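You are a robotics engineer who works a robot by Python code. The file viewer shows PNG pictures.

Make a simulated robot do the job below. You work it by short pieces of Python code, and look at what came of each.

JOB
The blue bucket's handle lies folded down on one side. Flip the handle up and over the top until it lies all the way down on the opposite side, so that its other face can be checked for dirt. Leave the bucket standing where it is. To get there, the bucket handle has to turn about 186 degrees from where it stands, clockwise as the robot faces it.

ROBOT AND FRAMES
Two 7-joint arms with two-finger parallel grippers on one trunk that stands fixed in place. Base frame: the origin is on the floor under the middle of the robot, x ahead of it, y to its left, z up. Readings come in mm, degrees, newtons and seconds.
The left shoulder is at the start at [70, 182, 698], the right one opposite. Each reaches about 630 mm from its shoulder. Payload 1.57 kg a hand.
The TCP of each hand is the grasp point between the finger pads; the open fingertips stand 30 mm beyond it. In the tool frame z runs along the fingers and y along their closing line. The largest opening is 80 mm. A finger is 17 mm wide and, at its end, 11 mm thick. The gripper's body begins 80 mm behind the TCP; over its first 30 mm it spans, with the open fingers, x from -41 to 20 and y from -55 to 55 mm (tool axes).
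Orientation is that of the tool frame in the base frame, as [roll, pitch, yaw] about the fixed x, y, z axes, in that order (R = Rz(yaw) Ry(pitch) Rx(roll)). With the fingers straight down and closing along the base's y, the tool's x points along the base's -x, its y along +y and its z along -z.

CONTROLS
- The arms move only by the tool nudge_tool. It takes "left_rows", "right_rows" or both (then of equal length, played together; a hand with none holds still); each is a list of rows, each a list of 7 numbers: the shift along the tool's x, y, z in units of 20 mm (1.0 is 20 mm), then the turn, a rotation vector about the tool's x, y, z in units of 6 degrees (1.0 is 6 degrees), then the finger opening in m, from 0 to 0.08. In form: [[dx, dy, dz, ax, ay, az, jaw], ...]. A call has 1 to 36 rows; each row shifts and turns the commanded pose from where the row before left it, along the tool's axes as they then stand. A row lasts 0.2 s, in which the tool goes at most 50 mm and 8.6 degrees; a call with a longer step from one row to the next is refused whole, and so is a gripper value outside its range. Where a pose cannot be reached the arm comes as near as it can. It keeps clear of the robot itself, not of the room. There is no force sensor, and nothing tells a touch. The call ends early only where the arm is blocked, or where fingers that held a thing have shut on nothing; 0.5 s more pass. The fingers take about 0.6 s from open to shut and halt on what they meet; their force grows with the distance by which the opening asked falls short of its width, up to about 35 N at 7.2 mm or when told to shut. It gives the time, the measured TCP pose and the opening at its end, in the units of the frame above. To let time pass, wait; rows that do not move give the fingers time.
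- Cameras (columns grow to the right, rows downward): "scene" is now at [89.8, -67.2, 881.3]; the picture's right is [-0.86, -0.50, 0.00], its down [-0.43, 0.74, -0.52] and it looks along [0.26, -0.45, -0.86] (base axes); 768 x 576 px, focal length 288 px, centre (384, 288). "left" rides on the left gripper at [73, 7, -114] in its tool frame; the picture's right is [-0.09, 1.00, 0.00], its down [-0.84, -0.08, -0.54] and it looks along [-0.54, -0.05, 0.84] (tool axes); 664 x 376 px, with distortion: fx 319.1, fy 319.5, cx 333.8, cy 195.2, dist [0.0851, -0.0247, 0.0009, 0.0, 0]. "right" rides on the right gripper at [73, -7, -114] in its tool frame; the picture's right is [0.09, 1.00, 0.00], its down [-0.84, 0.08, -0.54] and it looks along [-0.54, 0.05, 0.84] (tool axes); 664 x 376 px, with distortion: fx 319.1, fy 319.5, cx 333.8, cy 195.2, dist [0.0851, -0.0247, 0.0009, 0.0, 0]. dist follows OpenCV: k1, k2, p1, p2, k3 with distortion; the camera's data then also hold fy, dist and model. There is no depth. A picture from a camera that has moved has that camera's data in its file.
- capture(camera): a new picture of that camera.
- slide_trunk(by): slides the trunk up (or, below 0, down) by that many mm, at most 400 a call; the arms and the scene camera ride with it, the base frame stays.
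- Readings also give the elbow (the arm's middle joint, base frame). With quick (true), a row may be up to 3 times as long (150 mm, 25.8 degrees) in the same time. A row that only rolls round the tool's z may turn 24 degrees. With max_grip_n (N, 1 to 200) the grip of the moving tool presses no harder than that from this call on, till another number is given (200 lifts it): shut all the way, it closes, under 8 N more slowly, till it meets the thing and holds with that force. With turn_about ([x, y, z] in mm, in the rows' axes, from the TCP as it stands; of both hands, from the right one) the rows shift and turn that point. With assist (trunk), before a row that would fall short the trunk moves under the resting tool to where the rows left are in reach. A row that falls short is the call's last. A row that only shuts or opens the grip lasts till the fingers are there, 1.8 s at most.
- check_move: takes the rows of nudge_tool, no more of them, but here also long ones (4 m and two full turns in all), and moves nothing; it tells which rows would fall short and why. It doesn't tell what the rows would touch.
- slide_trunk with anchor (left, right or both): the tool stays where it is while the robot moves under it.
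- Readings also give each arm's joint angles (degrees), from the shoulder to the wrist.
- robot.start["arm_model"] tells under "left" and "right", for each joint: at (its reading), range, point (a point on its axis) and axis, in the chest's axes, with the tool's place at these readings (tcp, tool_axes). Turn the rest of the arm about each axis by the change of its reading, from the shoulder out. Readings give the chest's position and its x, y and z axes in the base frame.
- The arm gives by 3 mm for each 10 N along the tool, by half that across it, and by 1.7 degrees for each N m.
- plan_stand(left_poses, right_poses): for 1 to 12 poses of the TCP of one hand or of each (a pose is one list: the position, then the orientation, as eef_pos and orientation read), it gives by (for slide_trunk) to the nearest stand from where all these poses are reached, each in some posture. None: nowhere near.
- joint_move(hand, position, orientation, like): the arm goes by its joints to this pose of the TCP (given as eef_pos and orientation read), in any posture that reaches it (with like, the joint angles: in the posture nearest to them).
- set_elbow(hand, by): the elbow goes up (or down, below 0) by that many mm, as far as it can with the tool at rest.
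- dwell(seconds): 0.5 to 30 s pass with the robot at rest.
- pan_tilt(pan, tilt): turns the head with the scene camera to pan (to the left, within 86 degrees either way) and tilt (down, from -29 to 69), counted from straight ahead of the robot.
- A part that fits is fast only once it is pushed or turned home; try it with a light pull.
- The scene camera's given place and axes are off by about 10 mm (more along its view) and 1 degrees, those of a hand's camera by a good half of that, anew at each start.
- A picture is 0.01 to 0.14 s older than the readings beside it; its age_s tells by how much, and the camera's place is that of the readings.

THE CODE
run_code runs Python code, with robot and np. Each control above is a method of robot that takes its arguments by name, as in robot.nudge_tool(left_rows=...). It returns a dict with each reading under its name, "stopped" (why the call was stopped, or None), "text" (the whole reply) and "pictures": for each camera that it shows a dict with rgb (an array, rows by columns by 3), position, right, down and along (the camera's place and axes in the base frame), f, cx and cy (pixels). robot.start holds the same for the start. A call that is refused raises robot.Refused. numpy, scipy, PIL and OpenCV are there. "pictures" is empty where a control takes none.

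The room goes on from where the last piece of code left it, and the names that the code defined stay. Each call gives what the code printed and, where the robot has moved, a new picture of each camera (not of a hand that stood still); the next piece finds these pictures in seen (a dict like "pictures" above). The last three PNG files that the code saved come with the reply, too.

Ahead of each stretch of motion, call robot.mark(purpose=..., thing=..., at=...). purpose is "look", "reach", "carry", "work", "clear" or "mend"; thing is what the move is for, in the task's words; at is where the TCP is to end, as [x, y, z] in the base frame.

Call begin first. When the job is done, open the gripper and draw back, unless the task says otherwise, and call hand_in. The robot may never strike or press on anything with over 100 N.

Request:
begin()

```text
The code runs in /workdir/runs/start0.
time_s: 0.0
left_eef_pos: [276.1, -32.0, 632.6]
left_orientation: [179.9, -0.1, 180.0]
left_width: 80.3
left_joint angles: [101.6, -3.0, -63.7, 90.0, 102.8, -115.2, 98.6]
left_elbow: [282.0, 151.2, 754.6]
right_eef_pos: [238.5, -318.8, 564.6]
right_orientation: [179.9, -0.1, -179.9]
right_width: 80.1
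right_joint angles: [-31.5, 82.7, 58.7, 127.1, 101.7, -115.3, 34.2]
right_elbow: [75.4, -400.1, 683.8]
trunk travel left (down, up): [-336.0, 604.0]
chest position: [1.9, -1.7, 697.4]
chest axes: [[1.0, 0.0, -0.0018], [0.0, 1.0, 0.002], [0.0018, -0.002, 1.0]]
head pan, tilt: [-59.7, 58.8]
at 0 s; pictures: scene, right, left
```

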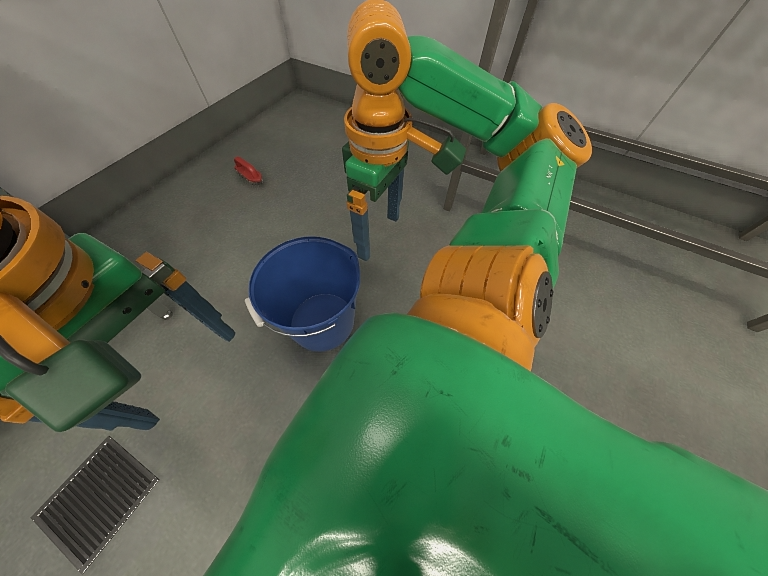

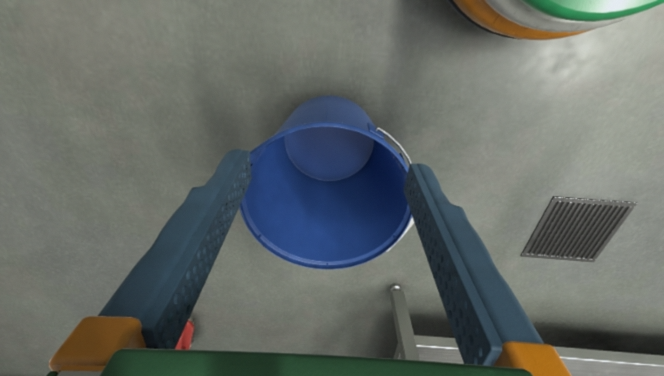

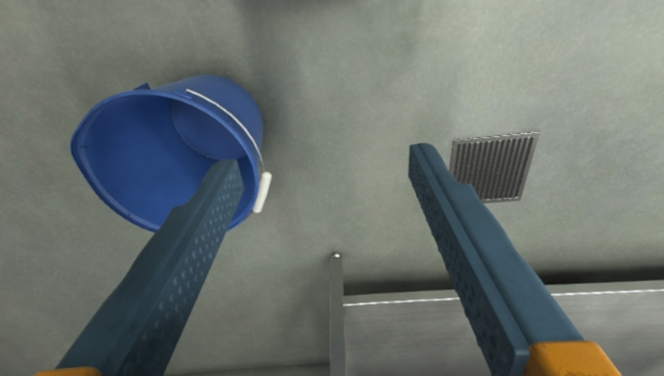

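```python
from PIL import Image
import json
S=robot.start
print(S.keys())
P=S['pictures']
for k,v in P.items():
    print(k,{a:b for a,b in v.items() if a!='rgb'})
print(S['arm_model'])
def crop(p,box,s,name):
    im=Image.fromarray(p['rgb']).crop(box)
    im=im.resize((im.width*s,im.height*s),Image.BICUBIC); im.save(name)
crop(P['scene'],(230,220,390,370),6,'a.png')
crop(P['right'],(220,80,440,280),5,'b.png')
crop(P['left'],(60,60,290,250),5,'c.png')
```

```text
dict_keys(['stopped', 'text', 'time_s', 'left_eef_pos', 'left_orientation', 'left_width', 'left_joint angles', 'left_elbow', 'right_eef_pos', 'right_orientation', 'right_width', 'right_joint angles', 'right_elbow', 'trunk travel left (down, up)', 'chest position', 'chest axes', 'head pan, tilt', 'pictures', 'arm_model'])
scene {'position': array([ 89.8, -67.2, 881.3]), 'right': array([-8.633e-01, -5.046e-01,  5.000e-04]), 'down': array([-0.4327,  0.7397, -0.5154]), 'along': array([ 0.2597, -0.4452, -0.857 ]), 'f': 288.5, 'cx': 384.0, 'cy': 288.0, 'age_s': 0.126}
right {'position': array([ 166. , -325.1,  677.9]), 'right': array([-9.470e-02,  9.956e-01, -7.000e-04]), 'down': array([0.8377, 0.0801, 0.5402]), 'along': array([ 0.5379,  0.0505, -0.8415]), 'f': 319.1, 'cx': 333.8, 'cy': 195.2, 'fy': 319.5, 'dist': array([ 0.0851, -0.0247,  0.0009,  0.    ,  0.    ]), 'model': 'radial', 'age_s': 0.106}
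left {'position': array([203.6, -24.3, 746.9]), 'right': array([9.170e-02, 9.958e-01, 8.000e-04]), 'down': array([ 0.8377, -0.0776,  0.5407]), 'along': array([ 0.5385, -0.0489, -0.8413]), 'f': 319.1, 'cx': 333.8, 'cy': 195.2, 'fy': 319.5, 'dist': array([ 0.0851, -0.0247,  0.0009,  0.    ,  0.    ]), 'model': 'radial', 'age_s': 0.112}
{'left': {'at': [101.64, -2.95, -63.66, 90.0, 102.85, -115.18, 98.6], 'range': [[-66.0, 170.0], [-23.0, 147.0], [-147.0, 147.0], [2.0, 144.0], [-164.0, 164.0], [-115.0, 115.0], [-172.0, 172.0]], 'point': [[68.8, 131.2, -0.3], [68.8, 183.4, -0.4], [132.8, 180.0, 12.9], [279.3, 152.2, 53.5], [292.4, 93.4, 85.6], [273.9, -29.2, 144.1], [274.0, -29.3, 89.1]], 'axis': [[0.0, -1.0, 0.002], [-0.2034, 0.0019, 0.9791], [-0.9778, 0.0511, -0.2033], [0.1599, -0.4449, -0.8812], [0.1355, 0.8941, -0.4268], [-0.9889, 0.1487, -0.0023], [-0.002, 0.0019, 1.0]], 'slides': [False, False, False, False, False, False, False], 'tcp': [274.3, -29.6, -65.9], 'tool_axes': [[-1.0, -0.0009, -0.002], [-0.0009, 1.0, -0.0019], [0.002, -0.0019, -1.0]]}, 'right': {'at': [-31.48, 82.71, 58.71, 127.07, 101.7, -115.26, 34.23], 'range': [[-66.0, 170.0], [-23.0, 147.0], [-147.0, 147.0], [2.0, 144.0], [-164.0, 164.0], [-115.0, 115.0], [-172.0, 172.0]], 'point': [[68.8, -128.4, 0.2], [68.8, -180.7, 0.3], [64.4, -245.7, -6.7], [74.2, -399.8, -12.8], [133.0, -385.9, 18.9], [235.3, -315.7, 77.3], [235.4, -315.9, 22.3]], 'axis': [[0.0, -1.0, 0.002], [-0.8538, 0.001, 0.5207], [-0.0661, -0.9921, -0.1064], [-0.4613, -0.0642, 0.8849], [0.7458, 0.5123, 0.4259], [0.5642, -0.8256, 0.0051], [0.0022, -0.0047, -1.0]], 'slides': [False, False, False, False, False, False, False], 'tcp': [235.7, -316.6, -132.7], 'tool_axes': [[-1.0, -0.0021, -0.0022], [-0.0021, 1.0, -0.0047], [0.0022, -0.0047, -1.0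]]}}
at 0 s; pictures: a.png, b.png, c.png
```

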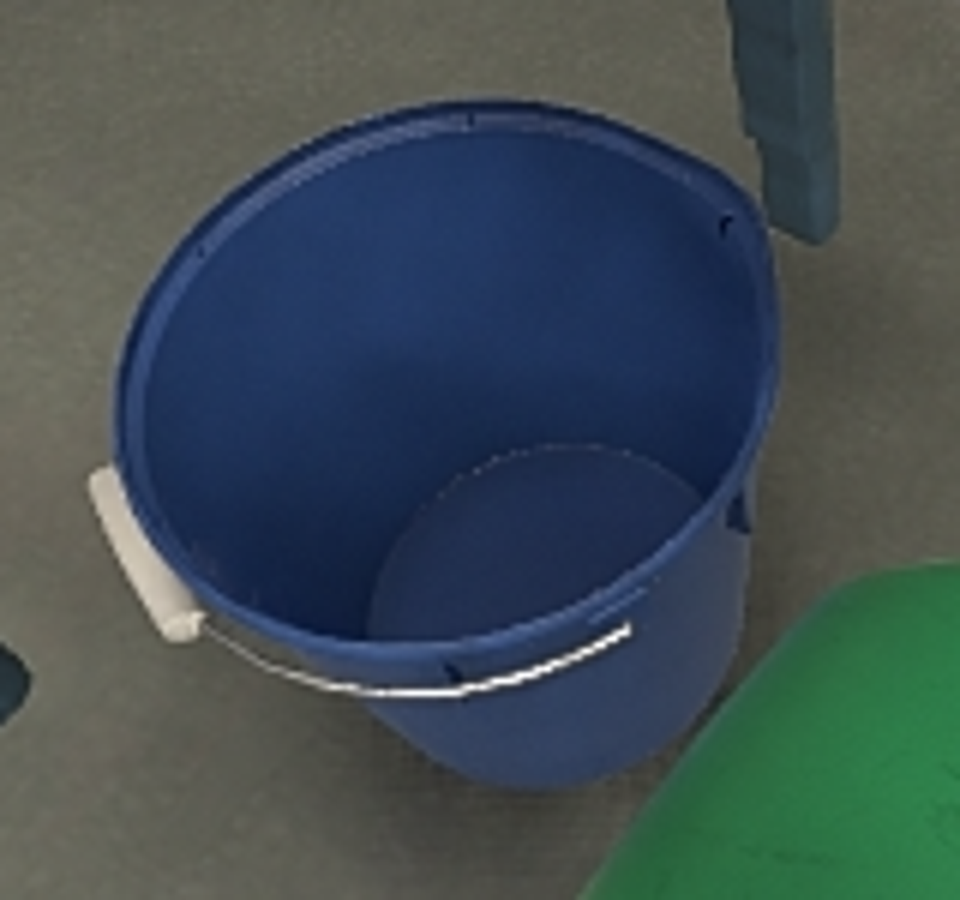

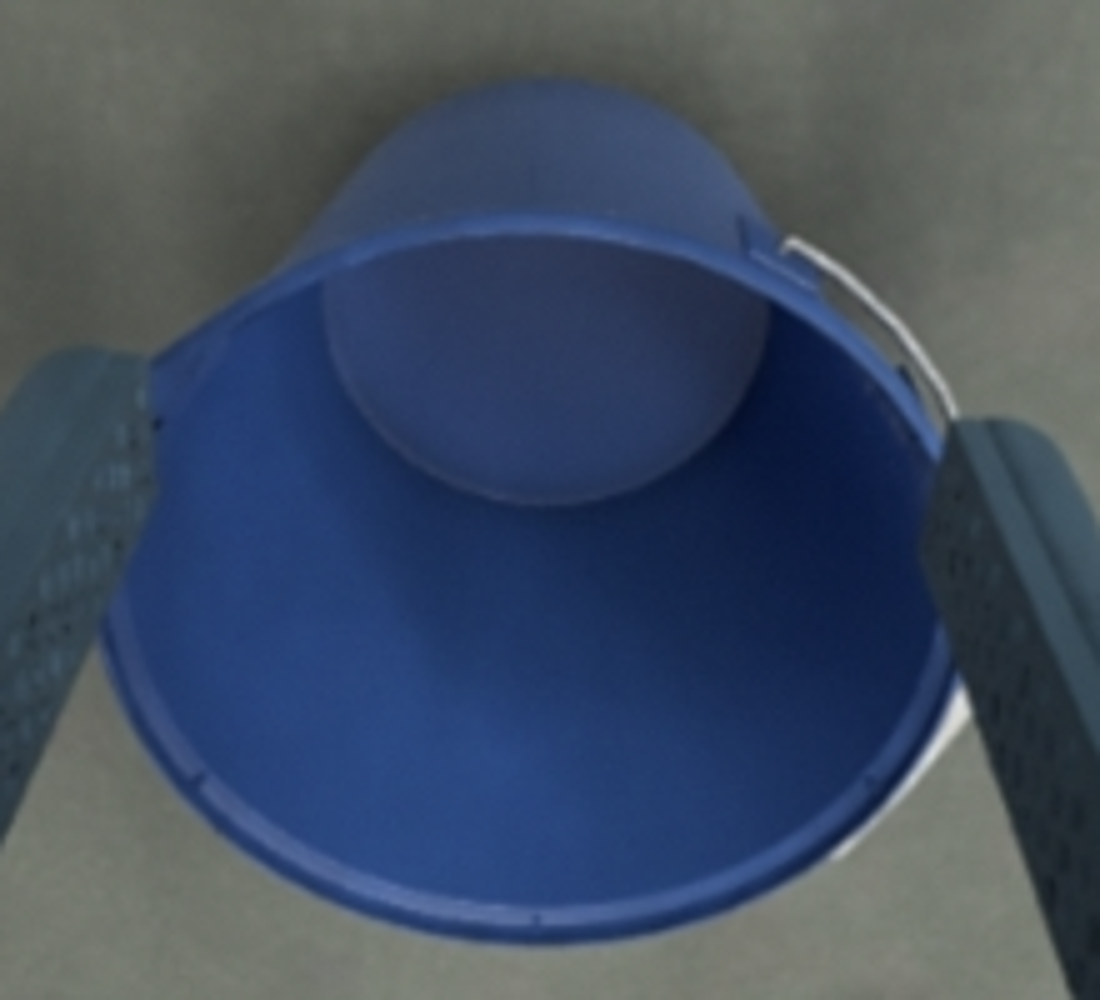

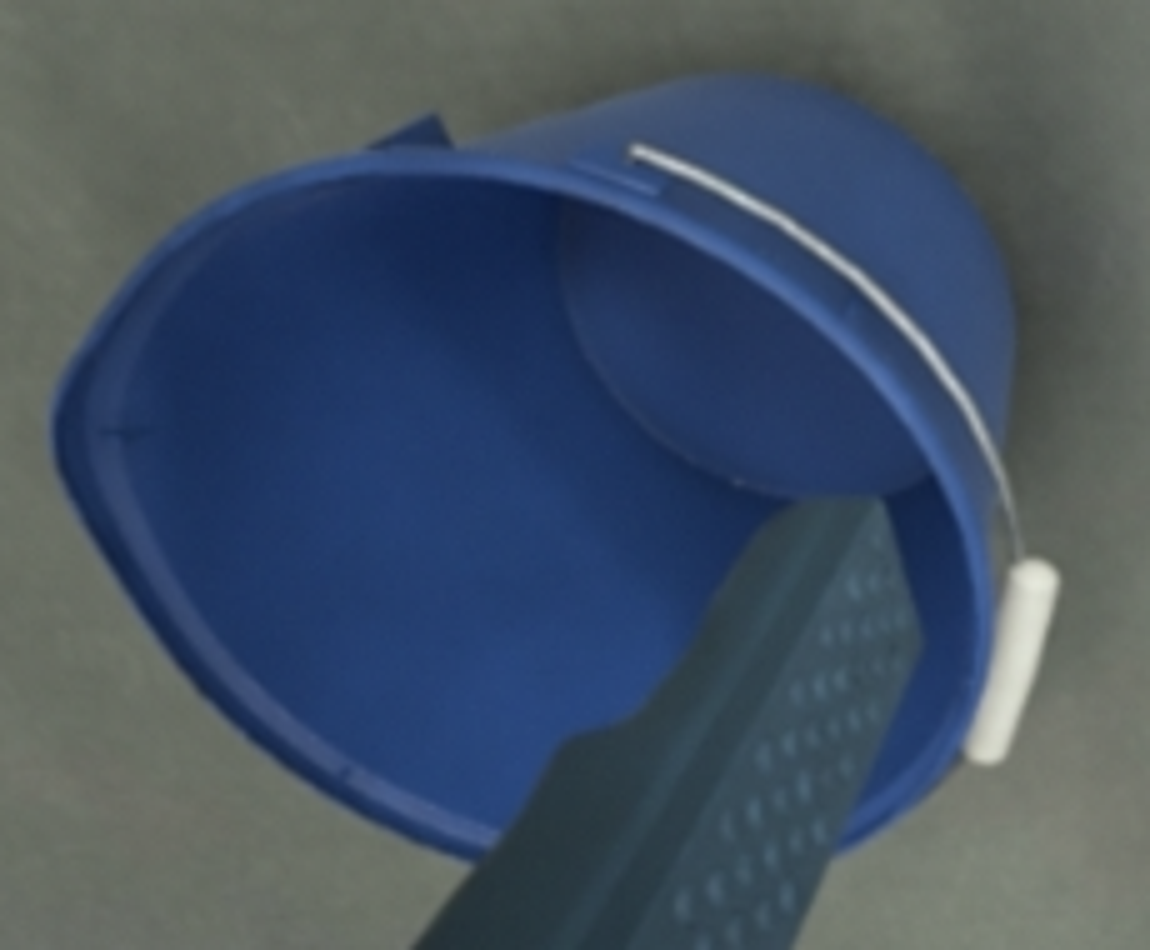

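```python
import cv2
from scipy.optimize import least_squares
from scipy.spatial.transform import Rotation as Rot
def ray(p,uv):
    K=np.array([[p['f'],0,p['cx']],[0,p.get('fy',p['f']),p['cy']],[0,0,1.]])
    d=np.array(p.get('dist',np.zeros(5)),float)
    x,y=cv2.undistortPoints(np.array([[uv]],float),K,d)[0,0]
    v=p['right']*x+p['down']*y+p['along']
    return np.array(p['position'],float),v/np.linalg.norm(v)
def proj(p,X):
    X=np.atleast_2d(X)-p['position']
    c=np.stack([X@p['right'],X@p['down'],X@p['along']],1)
    K=np.array([[p['f'],0,p['cx']],[0,p.get('fy',p['f']),p['cy']],[0,0,1.]])
    d=np.array(p.get('dist',np.zeros(5)),float)
    return cv2.projectPoints(c,np.zeros(3),np.zeros(3),K,d)[0][:,0]
def tri(obs):
    A=np.zeros((3,3));b=np.zeros(3)
    for p,uv in obs:
        o,v=ray(p,uv);M=np.eye(3)-np.outer(v,v);A+=M;b+=M@o
    X=np.linalg.solve(A,b)
    return X,[np.round(proj(p,X)[0]-uv,1) for p,uv in obs]
def onz(p,uv,z):
    o,v=ray(p,uv);return o+v*(z-o[2])/v[2]
sc,ri,le=P['scene'],P['right'],P['left']
print('pivot',tri([(sc,(335,324.7)),(ri,(378,128.2)),(le,(187,90))]))
print('pivot rl',tri([(ri,(378,128.2)),(le,(187,90))]))
print('gripnear',tri([(sc,(260.5,324.5)),(le,(267.2,175.4))]))
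print('gripfar',tri([(sc,(247.2,299.7)),(le,(257.4,210.4))]))
print('spoutmark',tri([(sc,(230+727/6,220+224/6)),(le,(60+125/5,60+433/5)),(ri,(220+158/5,80+425/5))]))
print('mark2',tri([(sc,(230+472/6,220+122/6)),(le,(60+347/5,60+772/5)),(ri,(220+198/5,80+779/5))]))
print('mark3',tri([(sc,(230+201/6,220+251/6)),(ri,(220+537/5,80+920/5))]))
rim_s=[(230+x/6,220+y/6) for x,y in [(113,400),(135,310),(200,215),(300,140),(400,105),(490,97),(600,115),(130,510),(200,603),(300,642),(400,655),(500,642),(600,603),(700,533)]]
rim_r=[(220+x/5,80+y/5) for x,y in [(300,265),(400,228),(530,212),(650,225),(850,322),(920,405),(950,680),(880,800),(750,900),(540,946),(350,912),(200,820),(130,720)]]
rim_l=[(60+x/5,60+y/5) for x,y in [(400,147),(500,158),(700,222),(800,287),(900,390),(960,490),(992,620),(900,820),(400,833),(300,775)]]
for z in (220,240,260,280):
  for p,r in((sc,rim_s),(ri,rim_r),(le,rim_l)):
    Q=np.array([onz(p,u,z) for u in r])
    s=least_squares(lambda a:np.linalg.norm(Q[:,:2]-a[:2],axis=1)-a[2],[400,-300,130])
    print(z,s.x.round(1),s.fun.std().round(2))
```

```text
pivot (array([ 318.31974449, -248.19982104,  263.21218738]), [array([3.2, 0.3]), array([1.8, 0.4]), array([2.1, 4.5])])
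pivot rl (array([ 315.09485877, -250.21920901,  262.62876958]), [array([ 0.7, -2.2]), array([0.1, 2.2])])
gripnear (array([ 431.41083794, -146.8640888 ,  327.11046025]), [array([0.7, 1.5]), array([-0.9,  2.1])])
gripfar (array([ 497.22679617, -176.79664728,  324.39205988]), [array([1.3, 1.8]), array([-0.7,  2.9])])
spoutmark (array([ 382.16586696, -416.43190725,  284.97985001]), [array([3.1, 0.6]), array([2.1, 2.8]), array([1.6, 2.3])])
mark2 (array([ 515.44355751, -411.33644937,  277.67487684]), [array([3.6, 0.5]), array([2.8, 2.1]), array([1. , 2.4])])
mark3 (array([ 594.95427511, -298.34284672,  252.45730845]), [array([1.2, 1.7]), array([-1. ,  2.8])])
220 [ 492.4 -328.8  150.5] 1.26
220 [ 482.8 -308.4  151.2] 1.06
220 [ 470.  -347.1  153.9] 0.5
240 [ 480.2 -320.9  145.9] 1.23
240 [ 468.9 -309.2  144.6] 1.01
240 [ 459.9 -334.8  148.1] 0.48
260 [ 468.1 -313.   141.4] 1.19
260 [ 455.1 -309.9  138. ] 0.97
260 [ 449.8 -322.6  142.2] 0.46
280 [ 455.9 -305.1  136.8] 1.15
280 [ 441.2 -310.6  131.4] 0.92
280 [ 439.7 -310.3  136.4] 0.45
at 0 s; pictures: none, as the robot has not moved
```

```python
for z in (245,255,265):
    print(z,onz(le,(267.2,175.4),z).round(),onz(le,(257.4,210.4),z).round(),onz(sc,(260.5,324.5),z).round(),onz(sc,(247.2,299.7),z).round())
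print('leg',onz(le,(336,257),0).round(),onz(ri,(396,289),0).round(),onz(sc,(167,315),0).round())
print('leg2',onz(sc,(448,209),0).round(),onz(sc,(750,325),0).round())
C=np.array([445,-312,263.]);yaw=np.radians(-26);Rg=152
def frame(yaw):
    A=np.array([np.cos(yaw),np.sin(yaw),0]);L=np.array([-np.sin(yaw),np.cos(yaw),0]);return A,L,np.array([0,0,1.])
def pose(th,ph,lean,flip=False,back=18,ax=0):
    # th handle angle (0 = +L side, 90 = up); ph: angle of the tool's back direction in the same plane; lean toward the robot
    A,L,U=frame(yaw);th,ph,lean=np.radians([th,ph,lean])
    g=C+Rg*(np.cos(th)*L+np.sin(th)*U)+ax*A
    r=np.cos(ph)*L+np.sin(ph)*U
    z=-r*np.cos(lean)+A*np.sin(lean)
    y=np.sin(ph)*L-np.cos(ph)*U
    if flip:y=-y
    R=np.stack([np.cross(y,z),y,z],1)
    return g-back*z,R
def pl(p,R): return list(map(float,p))+list(map(float,Rot.from_matrix(R).as_euler('xyz',degrees=True)))
for flip in (False,True):
 for lean in (20,35,50):
  for ph0 in (20,45,70):
    ps=[pl(*pose(th,90+(th-90)/93*(90-ph0),lean,flip)) for th in np.linspace(-3,183,7)]
    try:
        r=robot.plan_stand(right_poses=ps);print(flip,lean,ph0,r['text'][:200])
    except Exception as e: print(e)
```

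```text
245 [ 472. -168.  245.] [ 546. -203.  245.] [ 486. -161.  245.] [ 562. -195.  245.]
255 [ 467. -166.  255.] [ 539. -199.  255.] [ 480. -159.  255.] [ 554. -193.  255.]
265 [ 461. -163.  265.] [ 532. -195.  265.] [ 474. -158.  265.] [ 547. -191.  265.]
leg [913. -82.   0.] [921. -62.   0.] [935. -64.   0.]
leg2 [  320. -1003.     0.] [ -761. -1013.     0.]
False 20 20 by: None
False 20 45 by: None
False 20 70 by: None
False 35 20 by: None
False 35 45 by: None
False 35 70 by: -200.0
False 50 20 by: None
False 50 45 by: -300.0
False 50 70 by: -300.0
True 20 20 by: None
True 20 45 by: None
True 20 70 by: None
True 35 20 by: None
True 35 45 by: None
True 35 70 by: -200.0
True 50 20 by: None
True 50 45 by: -300.0
True 50 70 by: -300.0
at 0 s; pictures: scene
```

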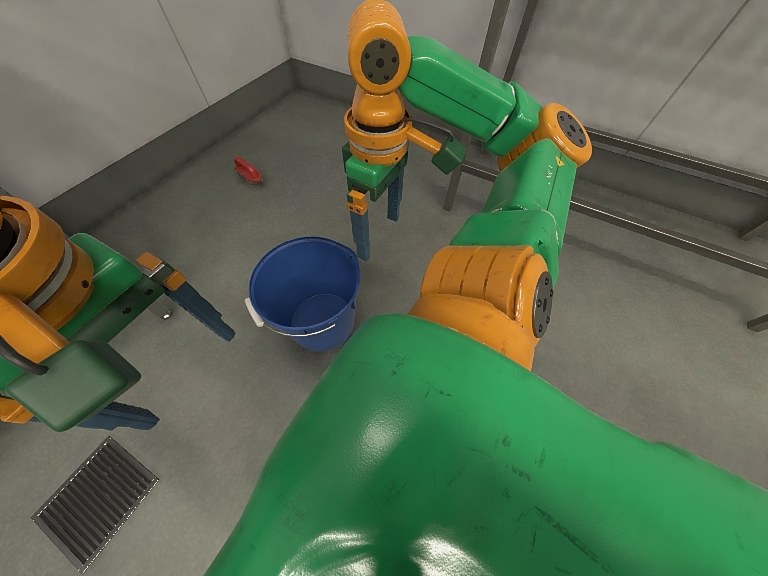

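```python
crop(le,(235,140,295,230),12,'a.png')
crop(sc,(235,285,345,355),10,'b.png')
crop(ri,(355,110,435,265),7,'c.png')
```

```text
at 0 s; pictures: a.png, b.png, c.png
```

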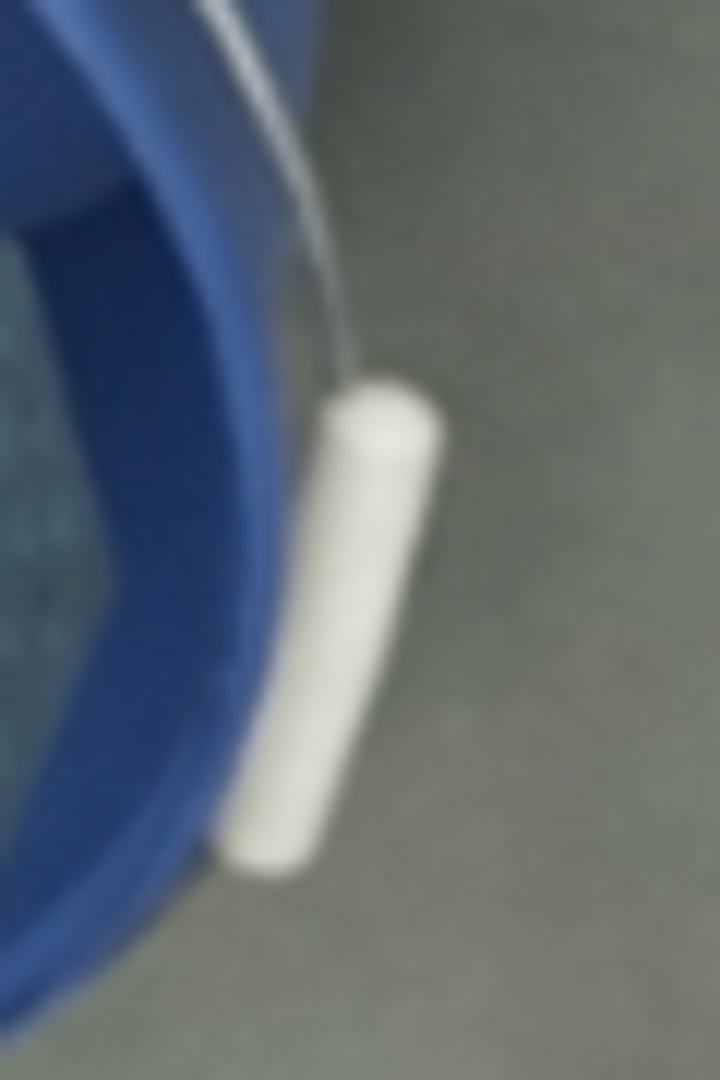

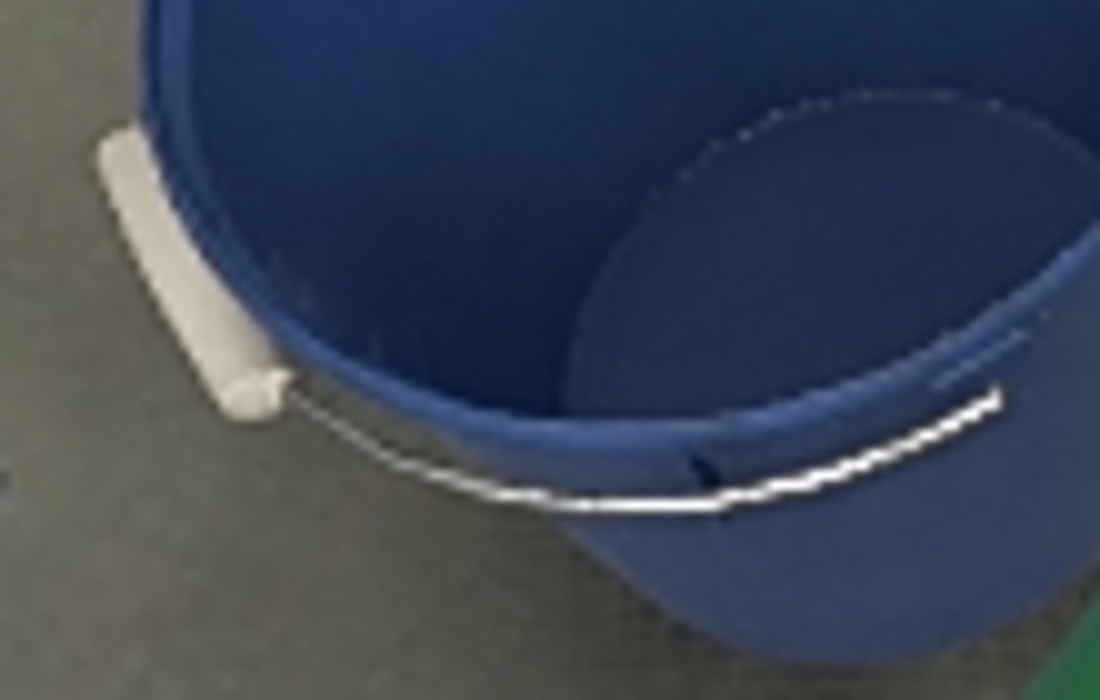

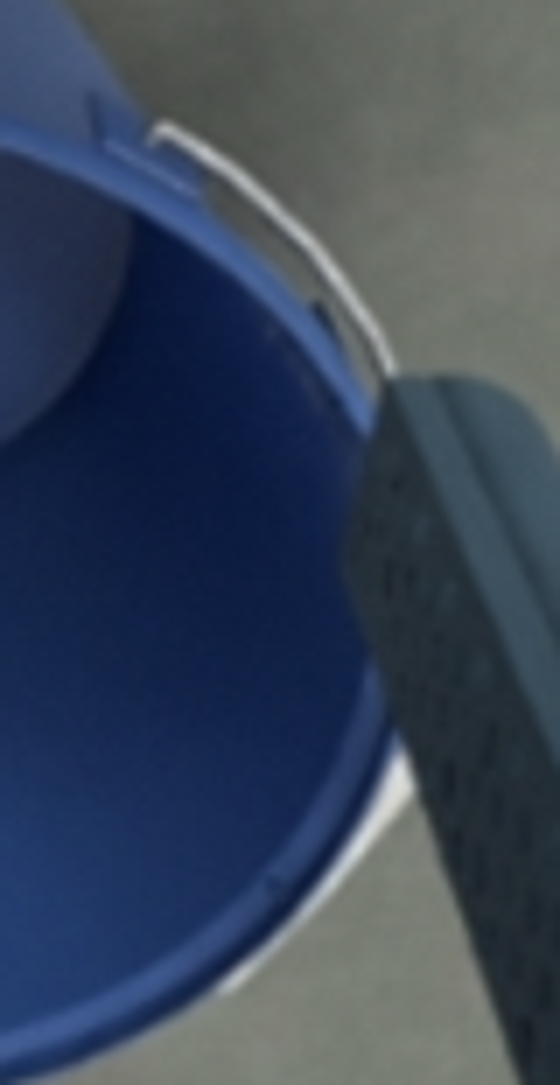

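```python
def getpose(r,h):
    return np.array(r[h+'_eef_pos'],float),Rot.from_euler('xyz',r[h+'_orientation'],degrees=True).as_matrix()
def rows_from(p0,R0,poses,jaws):
    rows=[];p,R=p0,R0
    if np.isscalar(jaws):jaws=[jaws]*len(poses)
    for (q,Q),j in zip(poses,jaws):
        d=R.T@(q-p)/20;w=Rot.from_matrix(R.T@Q).as_rotvec(degrees=True)/6
        rows.append([*map(float,d),*map(float,w),float(j)]);p,R=q,Q
    return rows
pR,RR=getpose(S,'right');pL,RL=getpose(S,'left')
def test(dz,lean,ph0,ph1,ly=220,show=True):
    ths=np.linspace(-3,183,13);phs=np.linspace(ph0,ph1,13)
    ps=[pose(-3,ph0,lean,back=90,ax=-25)]+[pose(t,f,lean,back=24,ax=-25) for t,f in zip(ths,phs)]+[pose(183,ph1,lean,back=80,ax=-25)]
    ps=[(p+[0,0,-dz],R) for p,R in ps]
    rr=rows_from(pR,RR,ps,0.03)
    lr=rows_from(pL,RL,[(pL+[0,ly,0],RL)]*len(ps),0.08)
    r=robot.check_move(right_rows=rr,left_rows=lr)
    print(dz,lean,ph0,ph1,'|',r['text'][:420].replace('\n',' '))
    return r
for dz in (-220,-300):
  for lean in (50,65):
    for ph0 in (15,40):
        r=test(dz,lean,ph0,180-ph0)
print(r.keys())
```

```text
-220 50 15 165 | right hand would fall short: row 1, 2, 3, 4, 5, 6 (row 1: joint 1, 2 at its end (1 is at the shoulder); short by 178.0 mm and 45.0 degrees; another posture of the arm reaches the last pose; with assist the robot looks for a place from which the rows are in reach)
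-220 50 40 140 | right hand would fall short: row 1, 2, 3, 4, 5 (row 1: joint 1, 2 at its end (1 is at the shoulder); short by 142.0 mm and 31.0 degrees; another posture of the arm reaches the last pose; with assist the robot looks for a place from which the rows are in reach)
-220 65 15 165 | right hand would fall short: row 1, 2, 3, 4, 5, 6, 8, 9, 10, 11, 12, 13, 14, 15 (row 1: joint 1, 2 at its end (1 is at the shoulder); short by 160.0 mm and 46.0 degrees; another posture of the arm reaches the last pose; with assist the robot looks for a place from which the rows are in reach)
-220 65 40 140 | right hand would fall short: row 1, 2, 3, 4, 5, 8, 9, 10, 11, 12, 13, 14, 15 (row 1: joint 1, 2 at its end (1 is at the shoulder); short by 132.0 mm and 33.0 degrees; another posture of the arm reaches the last pose; with assist the robot looks for a place from which the rows are in reach)
-300 50 15 165 | right hand would fall short: row 1, 2, 3, 4, 5, 6 (row 1: joint 1, 2 at its end (1 is at the shoulder); short by 168.0 mm and 43.0 degrees; another posture of the arm reaches the last pose; with assist the robot looks for a place from which the rows are in reach)
-300 50 40 140 | right hand would fall short: row 1, 2, 3, 4, 5 (row 1: joint 1, 2 at its end (1 is at the shoulder); short by 133.0 mm and 29.0 degrees; another posture of the arm reaches the last pose; with assist the robot looks for a place from which the rows are in reach)
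-300 65 15 165 | right hand would fall short: row 1, 2, 3, 4, 5, 6 (row 1: joint 1, 2 at its end (1 is at the shoulder); short by 146.0 mm and 43.0 degrees; another posture of the arm reaches the last pose; with assist the robot looks for a place from which the rows are in reach)
-300 65 40 140 | right hand would fall short: row 1, 2, 3, 4, 5 (row 1: joint 1, 2 at its end (1 is at the shoulder); short by 119.0 mm and 31.0 degrees; another posture of the arm reaches the last pose; with assist the robot looks for a place from which the rows are in reach)
dict_keys(['stopped', 'text', 'right hand would fall short', 'pictures'])
at 0 s; pictures: scene
```

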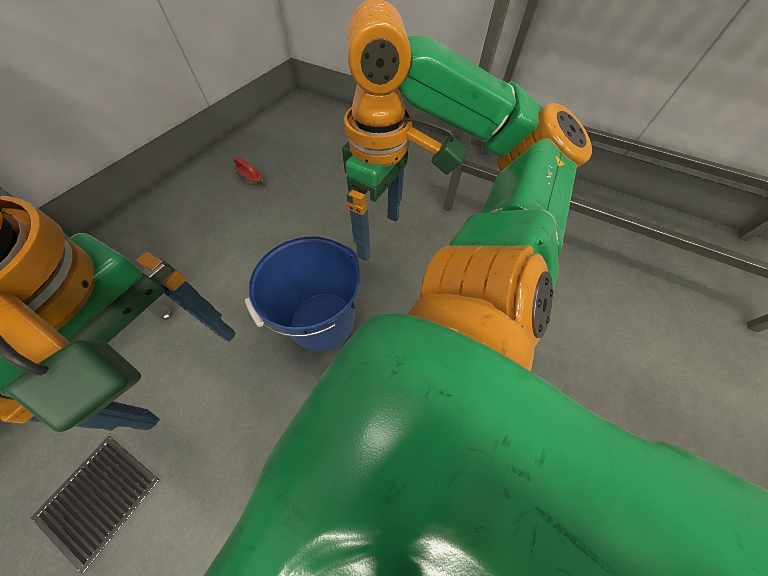

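```python
AM=S['arm_model']
cp0=np.array(S['chest position']);cA0=np.array(S['chest axes']).T
def fk(q,h='right',dz=0,full=False):
    m=AM[h];R=np.eye(3);t=np.zeros(3);pts=[]
    for i in range(7):
        a=np.array(m['axis'][i]);a=a/np.linalg.norm(a);p=np.array(m['point'][i])
        pts.append(R@p+t)
        Ri=cv2.Rodrigues(a*np.radians(q[i]-m['at'][i]))[0]
        t=t+R@(p-Ri@p);R=R@Ri
    c=cp0+[0,0,dz]
    p=c+cA0@(R@np.array(m['tcp'])+t);T=cA0@R@np.array(m['tool_axes']).T
    if full:return p,T,[c+cA0@x for x in pts]
    return p,T
rng_=np.array(AM['right']['range'])
def ik(p,R,q0,h='right',dz=0,w=0.02,marg=2):
    lo,hi=rng_[:,0]+marg,rng_[:,1]-marg
    q0=np.clip(q0,lo+.01,hi-.01)
    def f(q):
        a,B=fk(q,h,dz);return np.r_[a-p,200*cv2.Rodrigues(R.T@B)[0][:,0],w*(q-q0)]
    s=least_squares(f,q0,bounds=(lo,hi),max_nfev=60)
    return s.x,np.linalg.norm(s.fun[:6])
qR=np.array(S['right_joint angles'])
print(fk(qR,full=True))
rs=np.random.RandomState(0)
import time;t0=time.time()
for dz in (-260,-330):
 for lean in (50,60,70):
  for ph0 in (10,25,45):
    p,R=pose(-3,ph0,lean,back=24,ax=-25)
    out=[]
    for q0 in ([90,10,60,50,0,0,0],[80,0,30,40,100,-50,50]):
        q,e=ik(p,R,np.array(q0,float),dz=dz);out.append((q.round(),round(e,1)))
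    print(dz,lean,ph0,out,fk(q,dz=dz,full=True)[2][5].round())
print(time.time()-t0)
```

```text
(array([ 237.12597662, -318.06209893,  563.51956283]), array([[-1.00000149e+00, -3.02506564e-03, -6.62802716e-04],
       [-3.00901685e-03,  1.00000567e+00, -3.17424171e-03],
       [ 6.62491258e-04, -3.16760982e-03, -1.00001183e+00]]), [array([  70.70036, -130.1004 ,  697.21936]), array([  70.70053839, -182.4006    ,  697.21476   ]), array([  66.27952622, -247.38513673,  690.08455018]), array([  76.05404829, -401.47261037,  683.62888513]), array([ 134.92109834, -387.6104315 ,  715.22103229]), array([ 237.32721369, -317.48246265,  773.52173618]), array([ 237.2697369 , -317.59855407,  718.52123509])])
-260 50 10 [(array([  63.,  -21.,  -83.,   24.,  -12., -109.,   28.]), np.float64(3.6)), (array([ 63., -21., 145.,   4., 114., -84.,  37.]), np.float64(93.5))] [418. -39. 246.]
-260 50 25 [(array([  48.,  -21.,  -36.,   47.,  -61., -105.,   17.]), np.float64(0.0)), (array([ 75., -21., 145.,   4., 140., -81.,  33.]), np.float64(93.2))] [451. -39. 326.]
-260 50 45 [(array([  40.,  -21.,  -25.,   71.,  -64., -101.,   15.]), np.float64(0.0)), (array([ 84., -21., 145.,   4., 160., -81.,  36.]), np.float64(83.9))] [464. -39. 387.]
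-260 60 10 [(array([ 33., -21., -31.,  57., -84., -93.,   4.]), np.float64(0.0)), (array([ 53., -21.,  81.,   4., 162., -81.,  45.]), np.float64(94.0))] [391. -45. 201.]
-260 60 25 [(array([ 30., -21., -28.,  69., -80., -91.,   7.]), np.float64(0.0)), (array([ 63., -21., 145.,   4., 115., -77.,  50.]), np.float64(98.7))] [419. -39. 248.]
-260 60 45 [(array([ 26., -21., -25.,  84., -72., -88.,  11.]), np.float64(0.0)), (array([ 78., -21., 145.,   4., 147., -74.,  44.]), np.float64(102.9))] [456. -39. 345.]
-260 70 10 [(array([ 17., -20., -25.,  77., -94., -75.,  -3.]), np.float64(0.0)), (array([ 48., -21.,  70.,   4., 162., -80.,  52.]), np.float64(88.9))] [371. -44. 176.]
-260 70 25 [(array([ 16., -21., -24.,  83., -88., -74.,   3.]), np.float64(0.0)), (array([ 51., -21.,  75.,   4., 162., -77.,  64.]), np.float64(99.7))] [380. -44. 187.]
-260 70 45 [(array([ 14., -21., -23.,  93., -79., -72.,  11.]), np.float64(0.0)), (array([ 54., -21.,  80.,   4., 162., -72.,  79.]), np.float64(112.5))] [393. -45. 203.]
-330 50 10 [(array([  56.,  -21.,  -42.,   45.,  -62., -111.,    0.]), np.float64(0.0)), (array([ 77., -21., 145.,   4., 126., -87.,  23.]), np.float64(105.2))] [454. -39. 266.]
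-330 50 25 [(array([  53.,  -21.,  -34.,   59.,  -64., -111.,    2.]), np.float64(0.0)), (array([ 90., -21., 145.,   4., 152., -88.,  20.]), np.float64(98.7))] [467. -39. 356.]
-330 50 45 [(array([  50.,  -21.,  -26.,   76.,  -61., -110.,    4.]), np.float64(0.0)), (array([ 95., -21., 145.,   4., 162., -87.,  29.]), np.float64(86.1))] [466. -39. 388.]
-330 60 10 [(array([ 37., -21., -32.,  71., -83., -96., -14.]), np.float64(0.0)), (array([ 68., -21., 145.,   4., 108., -84.,  34.]), np.float64(109.4))] [433. -39. 208.]
-330 60 25 [(array([ 37., -21., -30.,  79., -76., -98.,  -8.]), np.float64(0.0)), (array([ 86., -21., 145.,   4., 143., -81.,  24.]), np.float64(113.0))] [465. -39. 325.]
-330 60 45 [(array([ 37., -21., -27.,  90., -68., -99.,  -1.]), np.float64(0.0)), (array([ 95., -21., 145.,   4., 162., -83.,  28.]), np.float64(107.1))] [466. -39. 387.]
-330 70 10 [(array([ 23., -21., -28.,  89., -87., -80., -21.]), np.float64(0.0)), (array([ 58., -21.,  74.,   4., 162., -81.,  44.]), np.float64(116.4))] [410. -44. 160.]
-330 70 25 [(array([ 24., -21., -28.,  94., -81., -82., -13.]), np.float64(0.0)), (array([ 63., -21.,  83.,   4., 162., -77.,  53.]), np.float64(126.9))] [425. -45. 185.]
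-330 70 45 [(array([ 24., -21., -26., 101., -73., -83.,  -3.]), np.float64(0.0)), (array([ 89., -21., 145.,   4., 150., -76.,  35.]), np.float64(128.8))] [466. -39. 348.]
1.2657043933868408
at 0 s; pictures: none, as the robot has not moved
```

```python
from scipy.ndimage import map_coordinates,gaussian_filter
def adj(p,e):
    B=np.stack([p['right'],p['down'],p['along']],1)
    u,_,vt=np.linalg.svd(B);B=u@vt
    B2=B@cv2.Rodrigues(np.radians(e[3:6]))[0]
    q=dict(p);q['position']=p['position']+B@e[:3];q['right'],q['down'],q['along']=B2.T
    return q
def blue_contour(p,thr=None):
    im=p['rgb'].astype(float)
    b=(im[...,2]-(im[...,0]+im[...,1])/2)
    b4=cv2.resize(b,None,fx=4,fy=4,interpolation=cv2.INTER_CUBIC)
    m=(b4>22).astype(np.uint8)
    cs,_=cv2.findContours(m,cv2.RETR_EXTERNAL,cv2.CHAIN_APPROX_NONE)
    c=max(cs,key=cv2.contourArea)[:,0];return (c+.5)/4
crop(sc,(20,425,180,576),6,'a.png')
crop(ri,(505,180,650,275),7,'b.png')
crop(le,(435,120,555,215),8,'c.png')
```

```text
at 0 s; pictures: a.png, b.png, c.png
```

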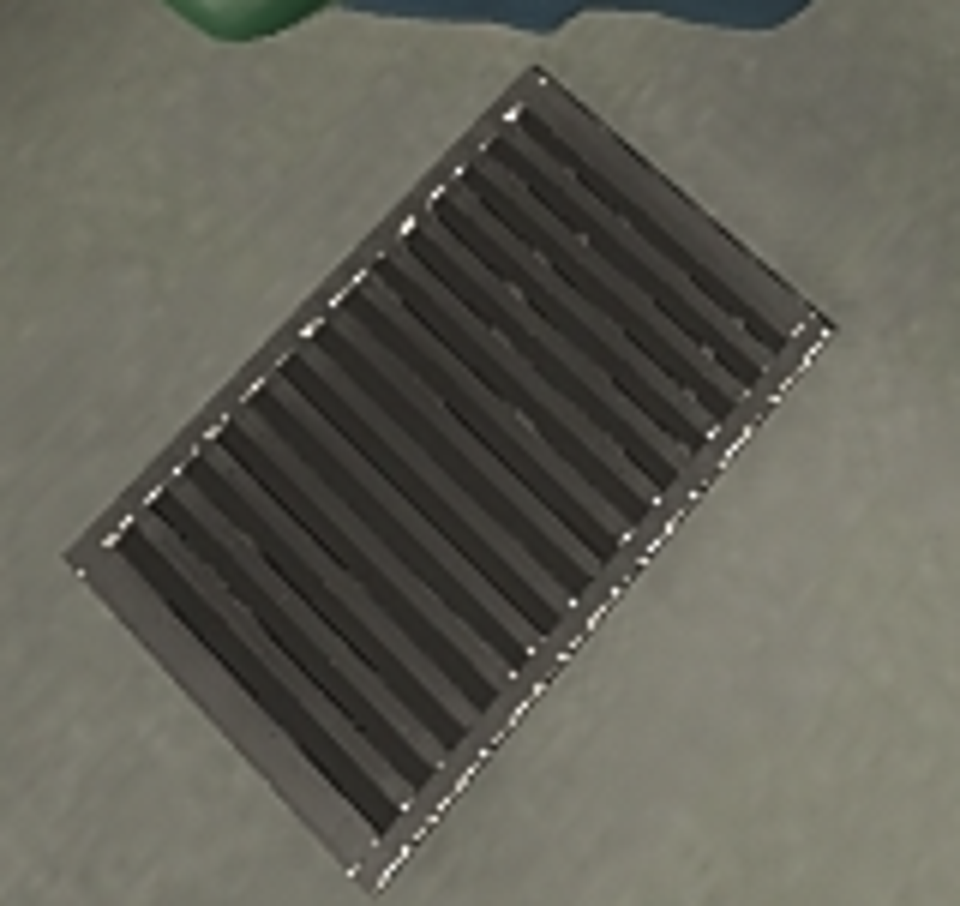

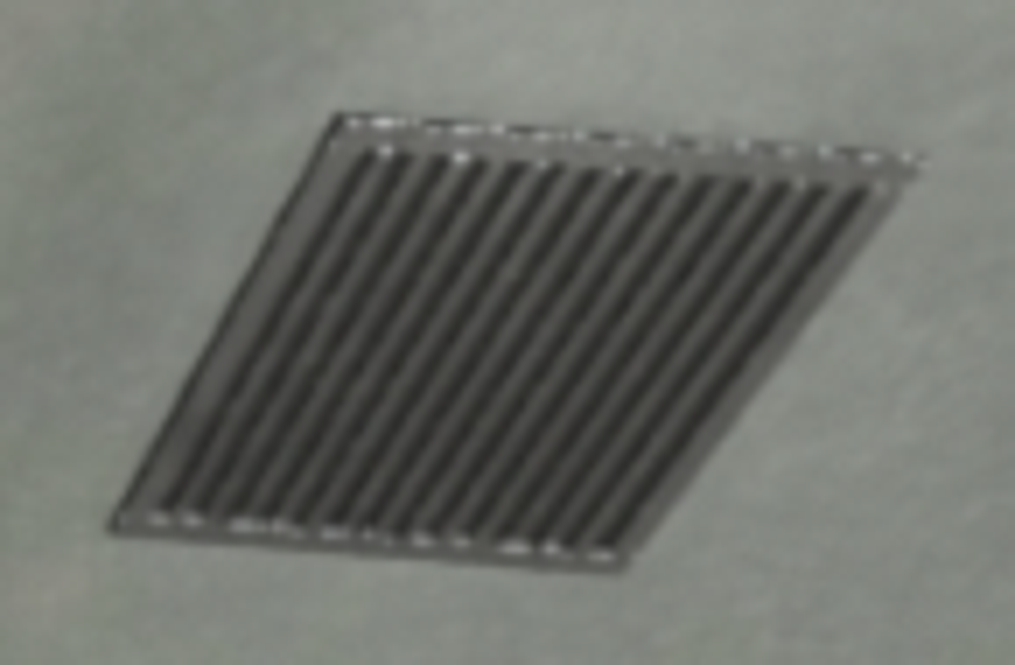

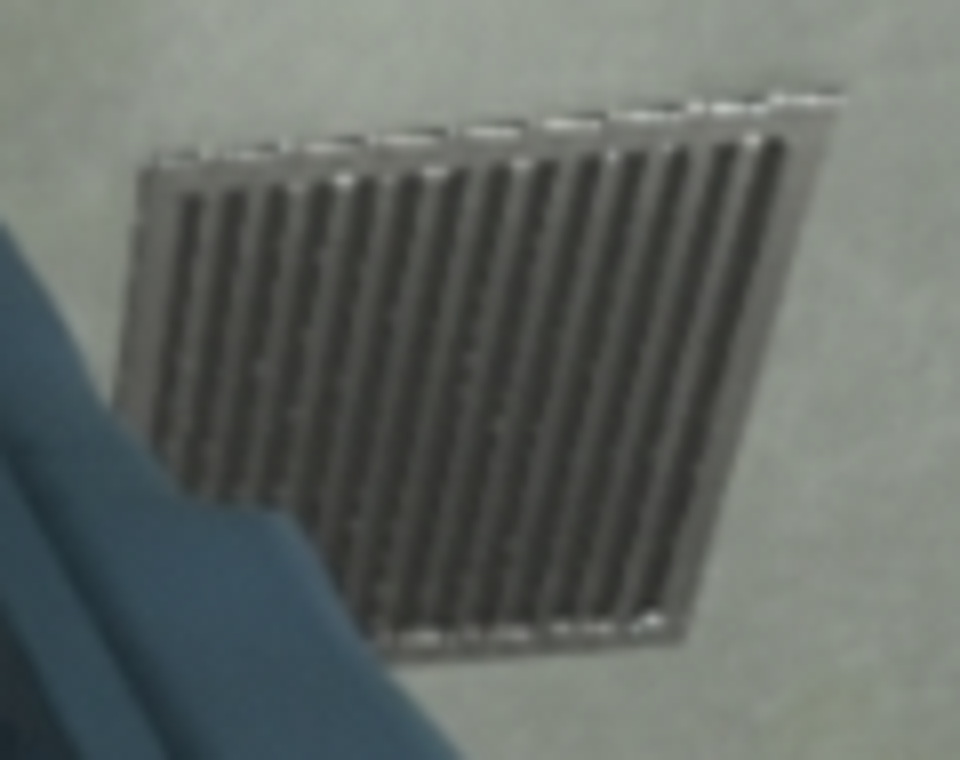

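```python
def cv(box,s,l): return [(box[0]+x/s,box[1]+y/s) for x,y in l]
views={'s0':('scene',sc),'r0':('right',ri),'l0':('left',le)}
pts=[] # (view,name,uv)
def addp(v,box,s,d):
    for n,u in d.items(): pts.append((v,n,np.array(cv(box,s,[u])[0])))
addp('s0',(20,425),6,dict(d0=(838,325),d1=(372,897),d2=(62,555),d3=(535,63)))
addp('r0',(505,180),7,dict(d0=(335,112),d1=(930,155),d2=(624,574),d3=(105,533)))
addp('l0',(435,120),8,dict(d0=(140,160),d1=(848,92),d2=(686,643)))
addp('s0',(230,220),6,dict(m1=(727,224),m2=(472,122),m3=(201,251)))
addp('r0',(220,80),5,dict(m1=(158,425),m2=(198,779),m3=(537,920)))
addp('l0',(60,60),5,dict(m1=(125,433),m2=(347,772)))
addp('s0',(235,285),10,dict(piv=(998,400),gn=(250,396),gf=(122,148)))
addp('r0',(355,110),7,dict(piv=(162,127)))
addp('l0',(60,60),5,dict(piv=(636,150)))
addp('l0',(235,140),12,dict(gn=(385,422),gf=(266,845)))
rims={'s0':rim_s,'r0':rim_r,'l0':rim_l}
bots={'s0':cv((230,220),6,[(470,777),(530,790),(600,782),(660,752)]),'r0':cv((220,80),5,[(450,97),(490,81),(545,74),(600,82),(650,105)]),'l0':cv((60,60),5,[(740,72),(820,84),(900,125),(970,200),(1010,290)])}
names=['cx','cy','zr','rr','yaw','zp','wp','Rg','th','hl','rb']
free=['d0','d1','d2','d3','m1','m2','m3']
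x0=np.r_[[445,-312,275,132,-26,263,144,152,-3,42,100],np.zeros(18),np.concatenate([tri([(views[v][1],u) for v,n,u in pts if n==k])[0] for k in free])]
cams=['scene','right','left']
def unpack(x):
    m=dict(zip(names,x));n=len(names)
    E={c:x[n+6*i:n+6*i+6] for i,c in enumerate(cams)}
    X={k:x[n+18+3*i:n+21+3*i] for i,k in enumerate(free)}
    A,L,U=frame(np.radians(m['yaw']));c=np.array([m['cx'],m['cy'],m['zp']]);t=np.radians(m['th'])
    g=c+m['Rg']*(np.cos(t)*L+np.sin(t)*U)
    X.update(piv=c-A*m['wp'],piv2=c+A*m['wp'],gn=g-A*m['hl'],gf=g+A*m['hl'],g=g)
    return m,E,X
ang=np.linspace(0,2*np.pi,1440)
def circ(m,r,z): return np.stack([m['cx']+r*np.cos(ang),m['cy']+r*np.sin(ang),z+0*ang],1)
def sd(p,u,m,r,z):
    o,v=ray(p,u);D=circ(m,r,z)-o;t=D@v;d=np.linalg.norm(D-np.outer(t,v),axis=1);i=d.argmin()
    h=o+v*(z-o[2])/v[2];s=np.sign(np.hypot(h[0]-m['cx'],h[1]-m['cy'])-r)
    return s*d[i],t[i]
extra=lambda m,V,X:[]
def res(x):
    m,E,X=unpack(x);V={k:adj(p,E[c]) for k,(c,p) in views.items()};r=[]
    for v,n,u in pts: r+=list((proj(V[v],X[n])[0]-u)/0.6)
    for v,l in rims.items():
        for u in l: d,t=sd(V[v],u,m,m['rr'],m['zr']);r.append((d-3.5)/t*V[v]['f']/0.6)
    for v,l in bots.items():
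        for u in l: d,t=sd(V[v],u,m,m['rb'],2);r.append(d/t*V[v]['f']/0.8)
    for c in cams:
        k=1 if c=='scene' else .55
        r+=list(E[c][:3]/np.array([5,5,9])/k)+list(E[c][3:]/.6/k)
    for k in free[:4]: r.append((X[k][2]-2)/2)
    r.append((m['th']+3)/2)
    return np.array(r+list(extra(m,V,X)))
def solve(x0):
    s=least_squares(res,x0,loss='soft_l1');sig=np.sqrt(np.diag(np.linalg.pinv(s.jac.T@s.jac)))
    m,E,X=unpack(s.x)
    print({k:(round(float(v),1),round(float(e),1)) for (k,v),e in zip(m.items(),sig)});print({k:v.round(2) for k,v in E.items()});print({k:v.round(1) for k,v in X.items()});print(s.fun.std(),np.abs(s.fun).max())
    return s
sol=solve(x0)
```

```text
{'cx': (454.7, 3.9), 'cy': (-311.4, 3.3), 'zr': (261.1, 4.1), 'rr': (135.5, 1.3), 'yaw': (-25.4, 0.4), 'zp': (246.0, 4.4), 'wp': (146.0, 1.7), 'Rg': (146.4, 1.5), 'th': (-3.1, 1.1), 'hl': (41.1, 0.9), 'rb': (104.1, 2.4)}
{'scene': array([ 1.59,  3.58,  1.6 , -0.11,  0.48, -0.05]), 'right': array([-0.66,  0.37, -6.08,  0.02, -0.15,  0.13]), 'left': array([ 0.49,  0.44,  6.5 , -0.26,  0.67, -0.12])}
{'d0': array([550.8, 248.2,   2.1]), 'd1': array([549.3, 450.9,   2.4]), 'd2': array([750.1, 452.3,   2.2]), 'd3': array([751.3, 250.7,   1.6]), 'm1': array([ 394.3, -428.8,  256.5]), 'm2': array([ 531.7, -421.7,  253.6]), 'm3': array([ 586. , -299.7,  256.1]), 'piv': array([ 322.8, -248.7,  246. ]), 'piv2': array([ 586.5, -374.2,  246. ]), 'gn': array([ 480.3, -161.8,  238.2]), 'gf': array([ 554.6, -197.1,  238.2]), 'g': array([ 517.5, -179.4,  238.2])}
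0.6006771698709072 2.1392887434039696
at 0 s; pictures: none, as the robot has not moved
```

```python
wires={'s0':cv((235,285),10,[(900,448),(800,483),(720,503),(600,506),(490,492),(400,464),(330,423)]),
'r0':cv((355,110),7,[(230,170),(270,207),(310,247),(345,293),(380,347)]),
'l0':cv((60,60),5,[(700,175),(780,218),(860,279),(925,345),(972,415)])+cv((235,140),12,[(215,10),(290,165),(325,270),(345,360)])}
gsil={'r0':cv((355,110),7,[(240,988),(300,925),(360,857),(410,797)]),
'l0':cv((235,140),12,[(435,470),(400,600),(360,730),(328,835),(320,450),(297,540)]),
's0':cv((235,285),10,[(105,190),(150,280),(205,375)])}
def dline(p,u,a,d):
    o,v=ray(p,u);n=np.cross(v,d);n/=np.linalg.norm(n)
    t=np.linalg.lstsq(np.stack([v,-d],1),a-o,rcond=None)[0][0]
    return abs((a-o)@n),t
names=['cx','cy','zr','rr','yaw','zp','wp','Rg','th','hl','rb','Hw','rg']
x1=np.r_[sol.x[:11],150,9,sol.x[11:]]
def wire(m,th=None):
    A,L,U=frame(np.radians(m['yaw']));c=np.array([m['cx'],m['cy'],m['zp']]);t=np.radians(m['th'] if th is None else th)
    a=np.linspace(0,np.pi,1500);return c-np.outer(np.cos(a),A)*m['wp']+np.outer(np.sin(a),np.cos(t)*L+np.sin(t)*U)*m['Hw']
def dcurve(p,u,W):
    o,v=ray(p,u);D=W-o;t=D@v;E=D-np.outer(t,v);i=np.clip(np.linalg.norm(E,axis=1).argmin(),1,len(W)-2)
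    n=np.cross(v,W[i+1]-W[i-1]);n/=np.linalg.norm(n);return E[i]@n,t[i]
def res(x):
    m,E,X=unpack(x);V={k:adj(p,E[c]) for k,(c,p) in views.items()};r=[]
    for v,n,u in pts: r+=list((proj(V[v],X[n])[0]-u)/0.6)
    for v,l in rims.items():
        for u in l: d,t=sd(V[v],u,m,m['rr'],m['zr']);r.append((d-3.5)/np.hypot(.4,t/V[v]['f']*0.6))
    for v,l in bots.items():
        for u in l: d,t=sd(V[v],u,m,m['rb'],2);r.append(d/t*V[v]['f']/0.8)
    W=wire(m);A=frame(np.radians(m['yaw']))[0]
    for v,l in wires.items():
        for u in l: d,t=dcurve(V[v],u,W);r.append(d/np.hypot(.7,t/V[v]['f']*0.6))
    for v,l in gsil.items():
        for u in l: d,t=dline(V[v],u,X['g'],A);r.append((d-m['rg'])/np.hypot(.3,t/V[v]['f']*0.6))
    for c in cams:
        k=1 if c=='scene' else .55
        r+=list(E[c][:3]/np.array([5,5,9])/k)+list(E[c][3:]/.6/k)
    for k in free[:4]: r.append((X[k][2]-2)/2)
    return np.array(r+list(extra(m,V,X)))
sol=solve(x1)
m,E,X=unpack(sol.x);V={k:adj(p,E[c]) for k,(c,p) in views.items()}
A,L,U=frame(np.radians(m['yaw']));c=np.array([m['cx'],m['cy'],m['zp']])
for v,l in (('l0',cv((60,60),5,[(150,255),(90,335),(52,415),(60,475),(130,590),(200,690)])),('s0',cv((230,220),6,[(700,160),(750,195),(773,250),(780,320),(775,400)]))):
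    for u in l:
        q=onz(V[v],u,m['zr'])-c;print(v,round(q@A),round(q@L),round(np.hypot(*q[:2]),1))
```

```text
{'cx': (454.3, 3.8), 'cy': (-310.8, 2.5), 'zr': (261.4, 3.0), 'rr': (135.4, 1.2), 'yaw': (-25.2, 0.4), 'zp': (246.0, 3.8), 'wp': (145.8, 1.5), 'Rg': (146.2, 1.3), 'th': (-2.6, 1.0), 'hl': (41.1, 0.9), 'rb': (103.9, 2.0), 'Hw': (145.8, 1.4), 'rg': (8.6, 0.5)}
{'scene': array([ 1.32,  3.21,  1.32, -0.15,  0.48, -0.11]), 'right': array([-0.52,  0.19, -5.91,  0.02, -0.11,  0.09]), 'left': array([ 0.33,  0.54,  6.11, -0.22,  0.71, -0.14])}
{'d0': array([550. , 248.8,   2.1]), 'd1': array([548.4, 451.7,   2.3]), 'd2': array([749.2, 453.1,   2.1]), 'd3': array([750.5, 251.5,   1.6]), 'm1': array([ 394. , -428.2,  257.1]), 'm2': array([ 531.2, -420.9,  254. ]), 'm3': array([ 585.9, -299.1,  255.9]), 'piv': array([ 322.5, -248.6,  246. ]), 'piv2': array([ 586.2, -373. ,  246. ]), 'gn': array([ 479.5, -161.2,  239.3]), 'gf': array([ 553.8, -196.2,  239.3]), 'g': array([ 516.6, -178.7,  239.3])}
0.5529744449599066 2.1484324575001184
l0 -70 -121 139.6
l0 -38 -137 142.5
l0 -6 -149 149.1
l0 16 -148 148.9
l0 54 -130 140.6
l0 89 -110 141.2
s0 30 -139 142.6
s0 0 -148 147.7
s0 -31 -140 143.6
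s0 -64 -123 138.9
s0 -97 -100 139.5
at 0 s; pictures: none, as the robot has not moved
```

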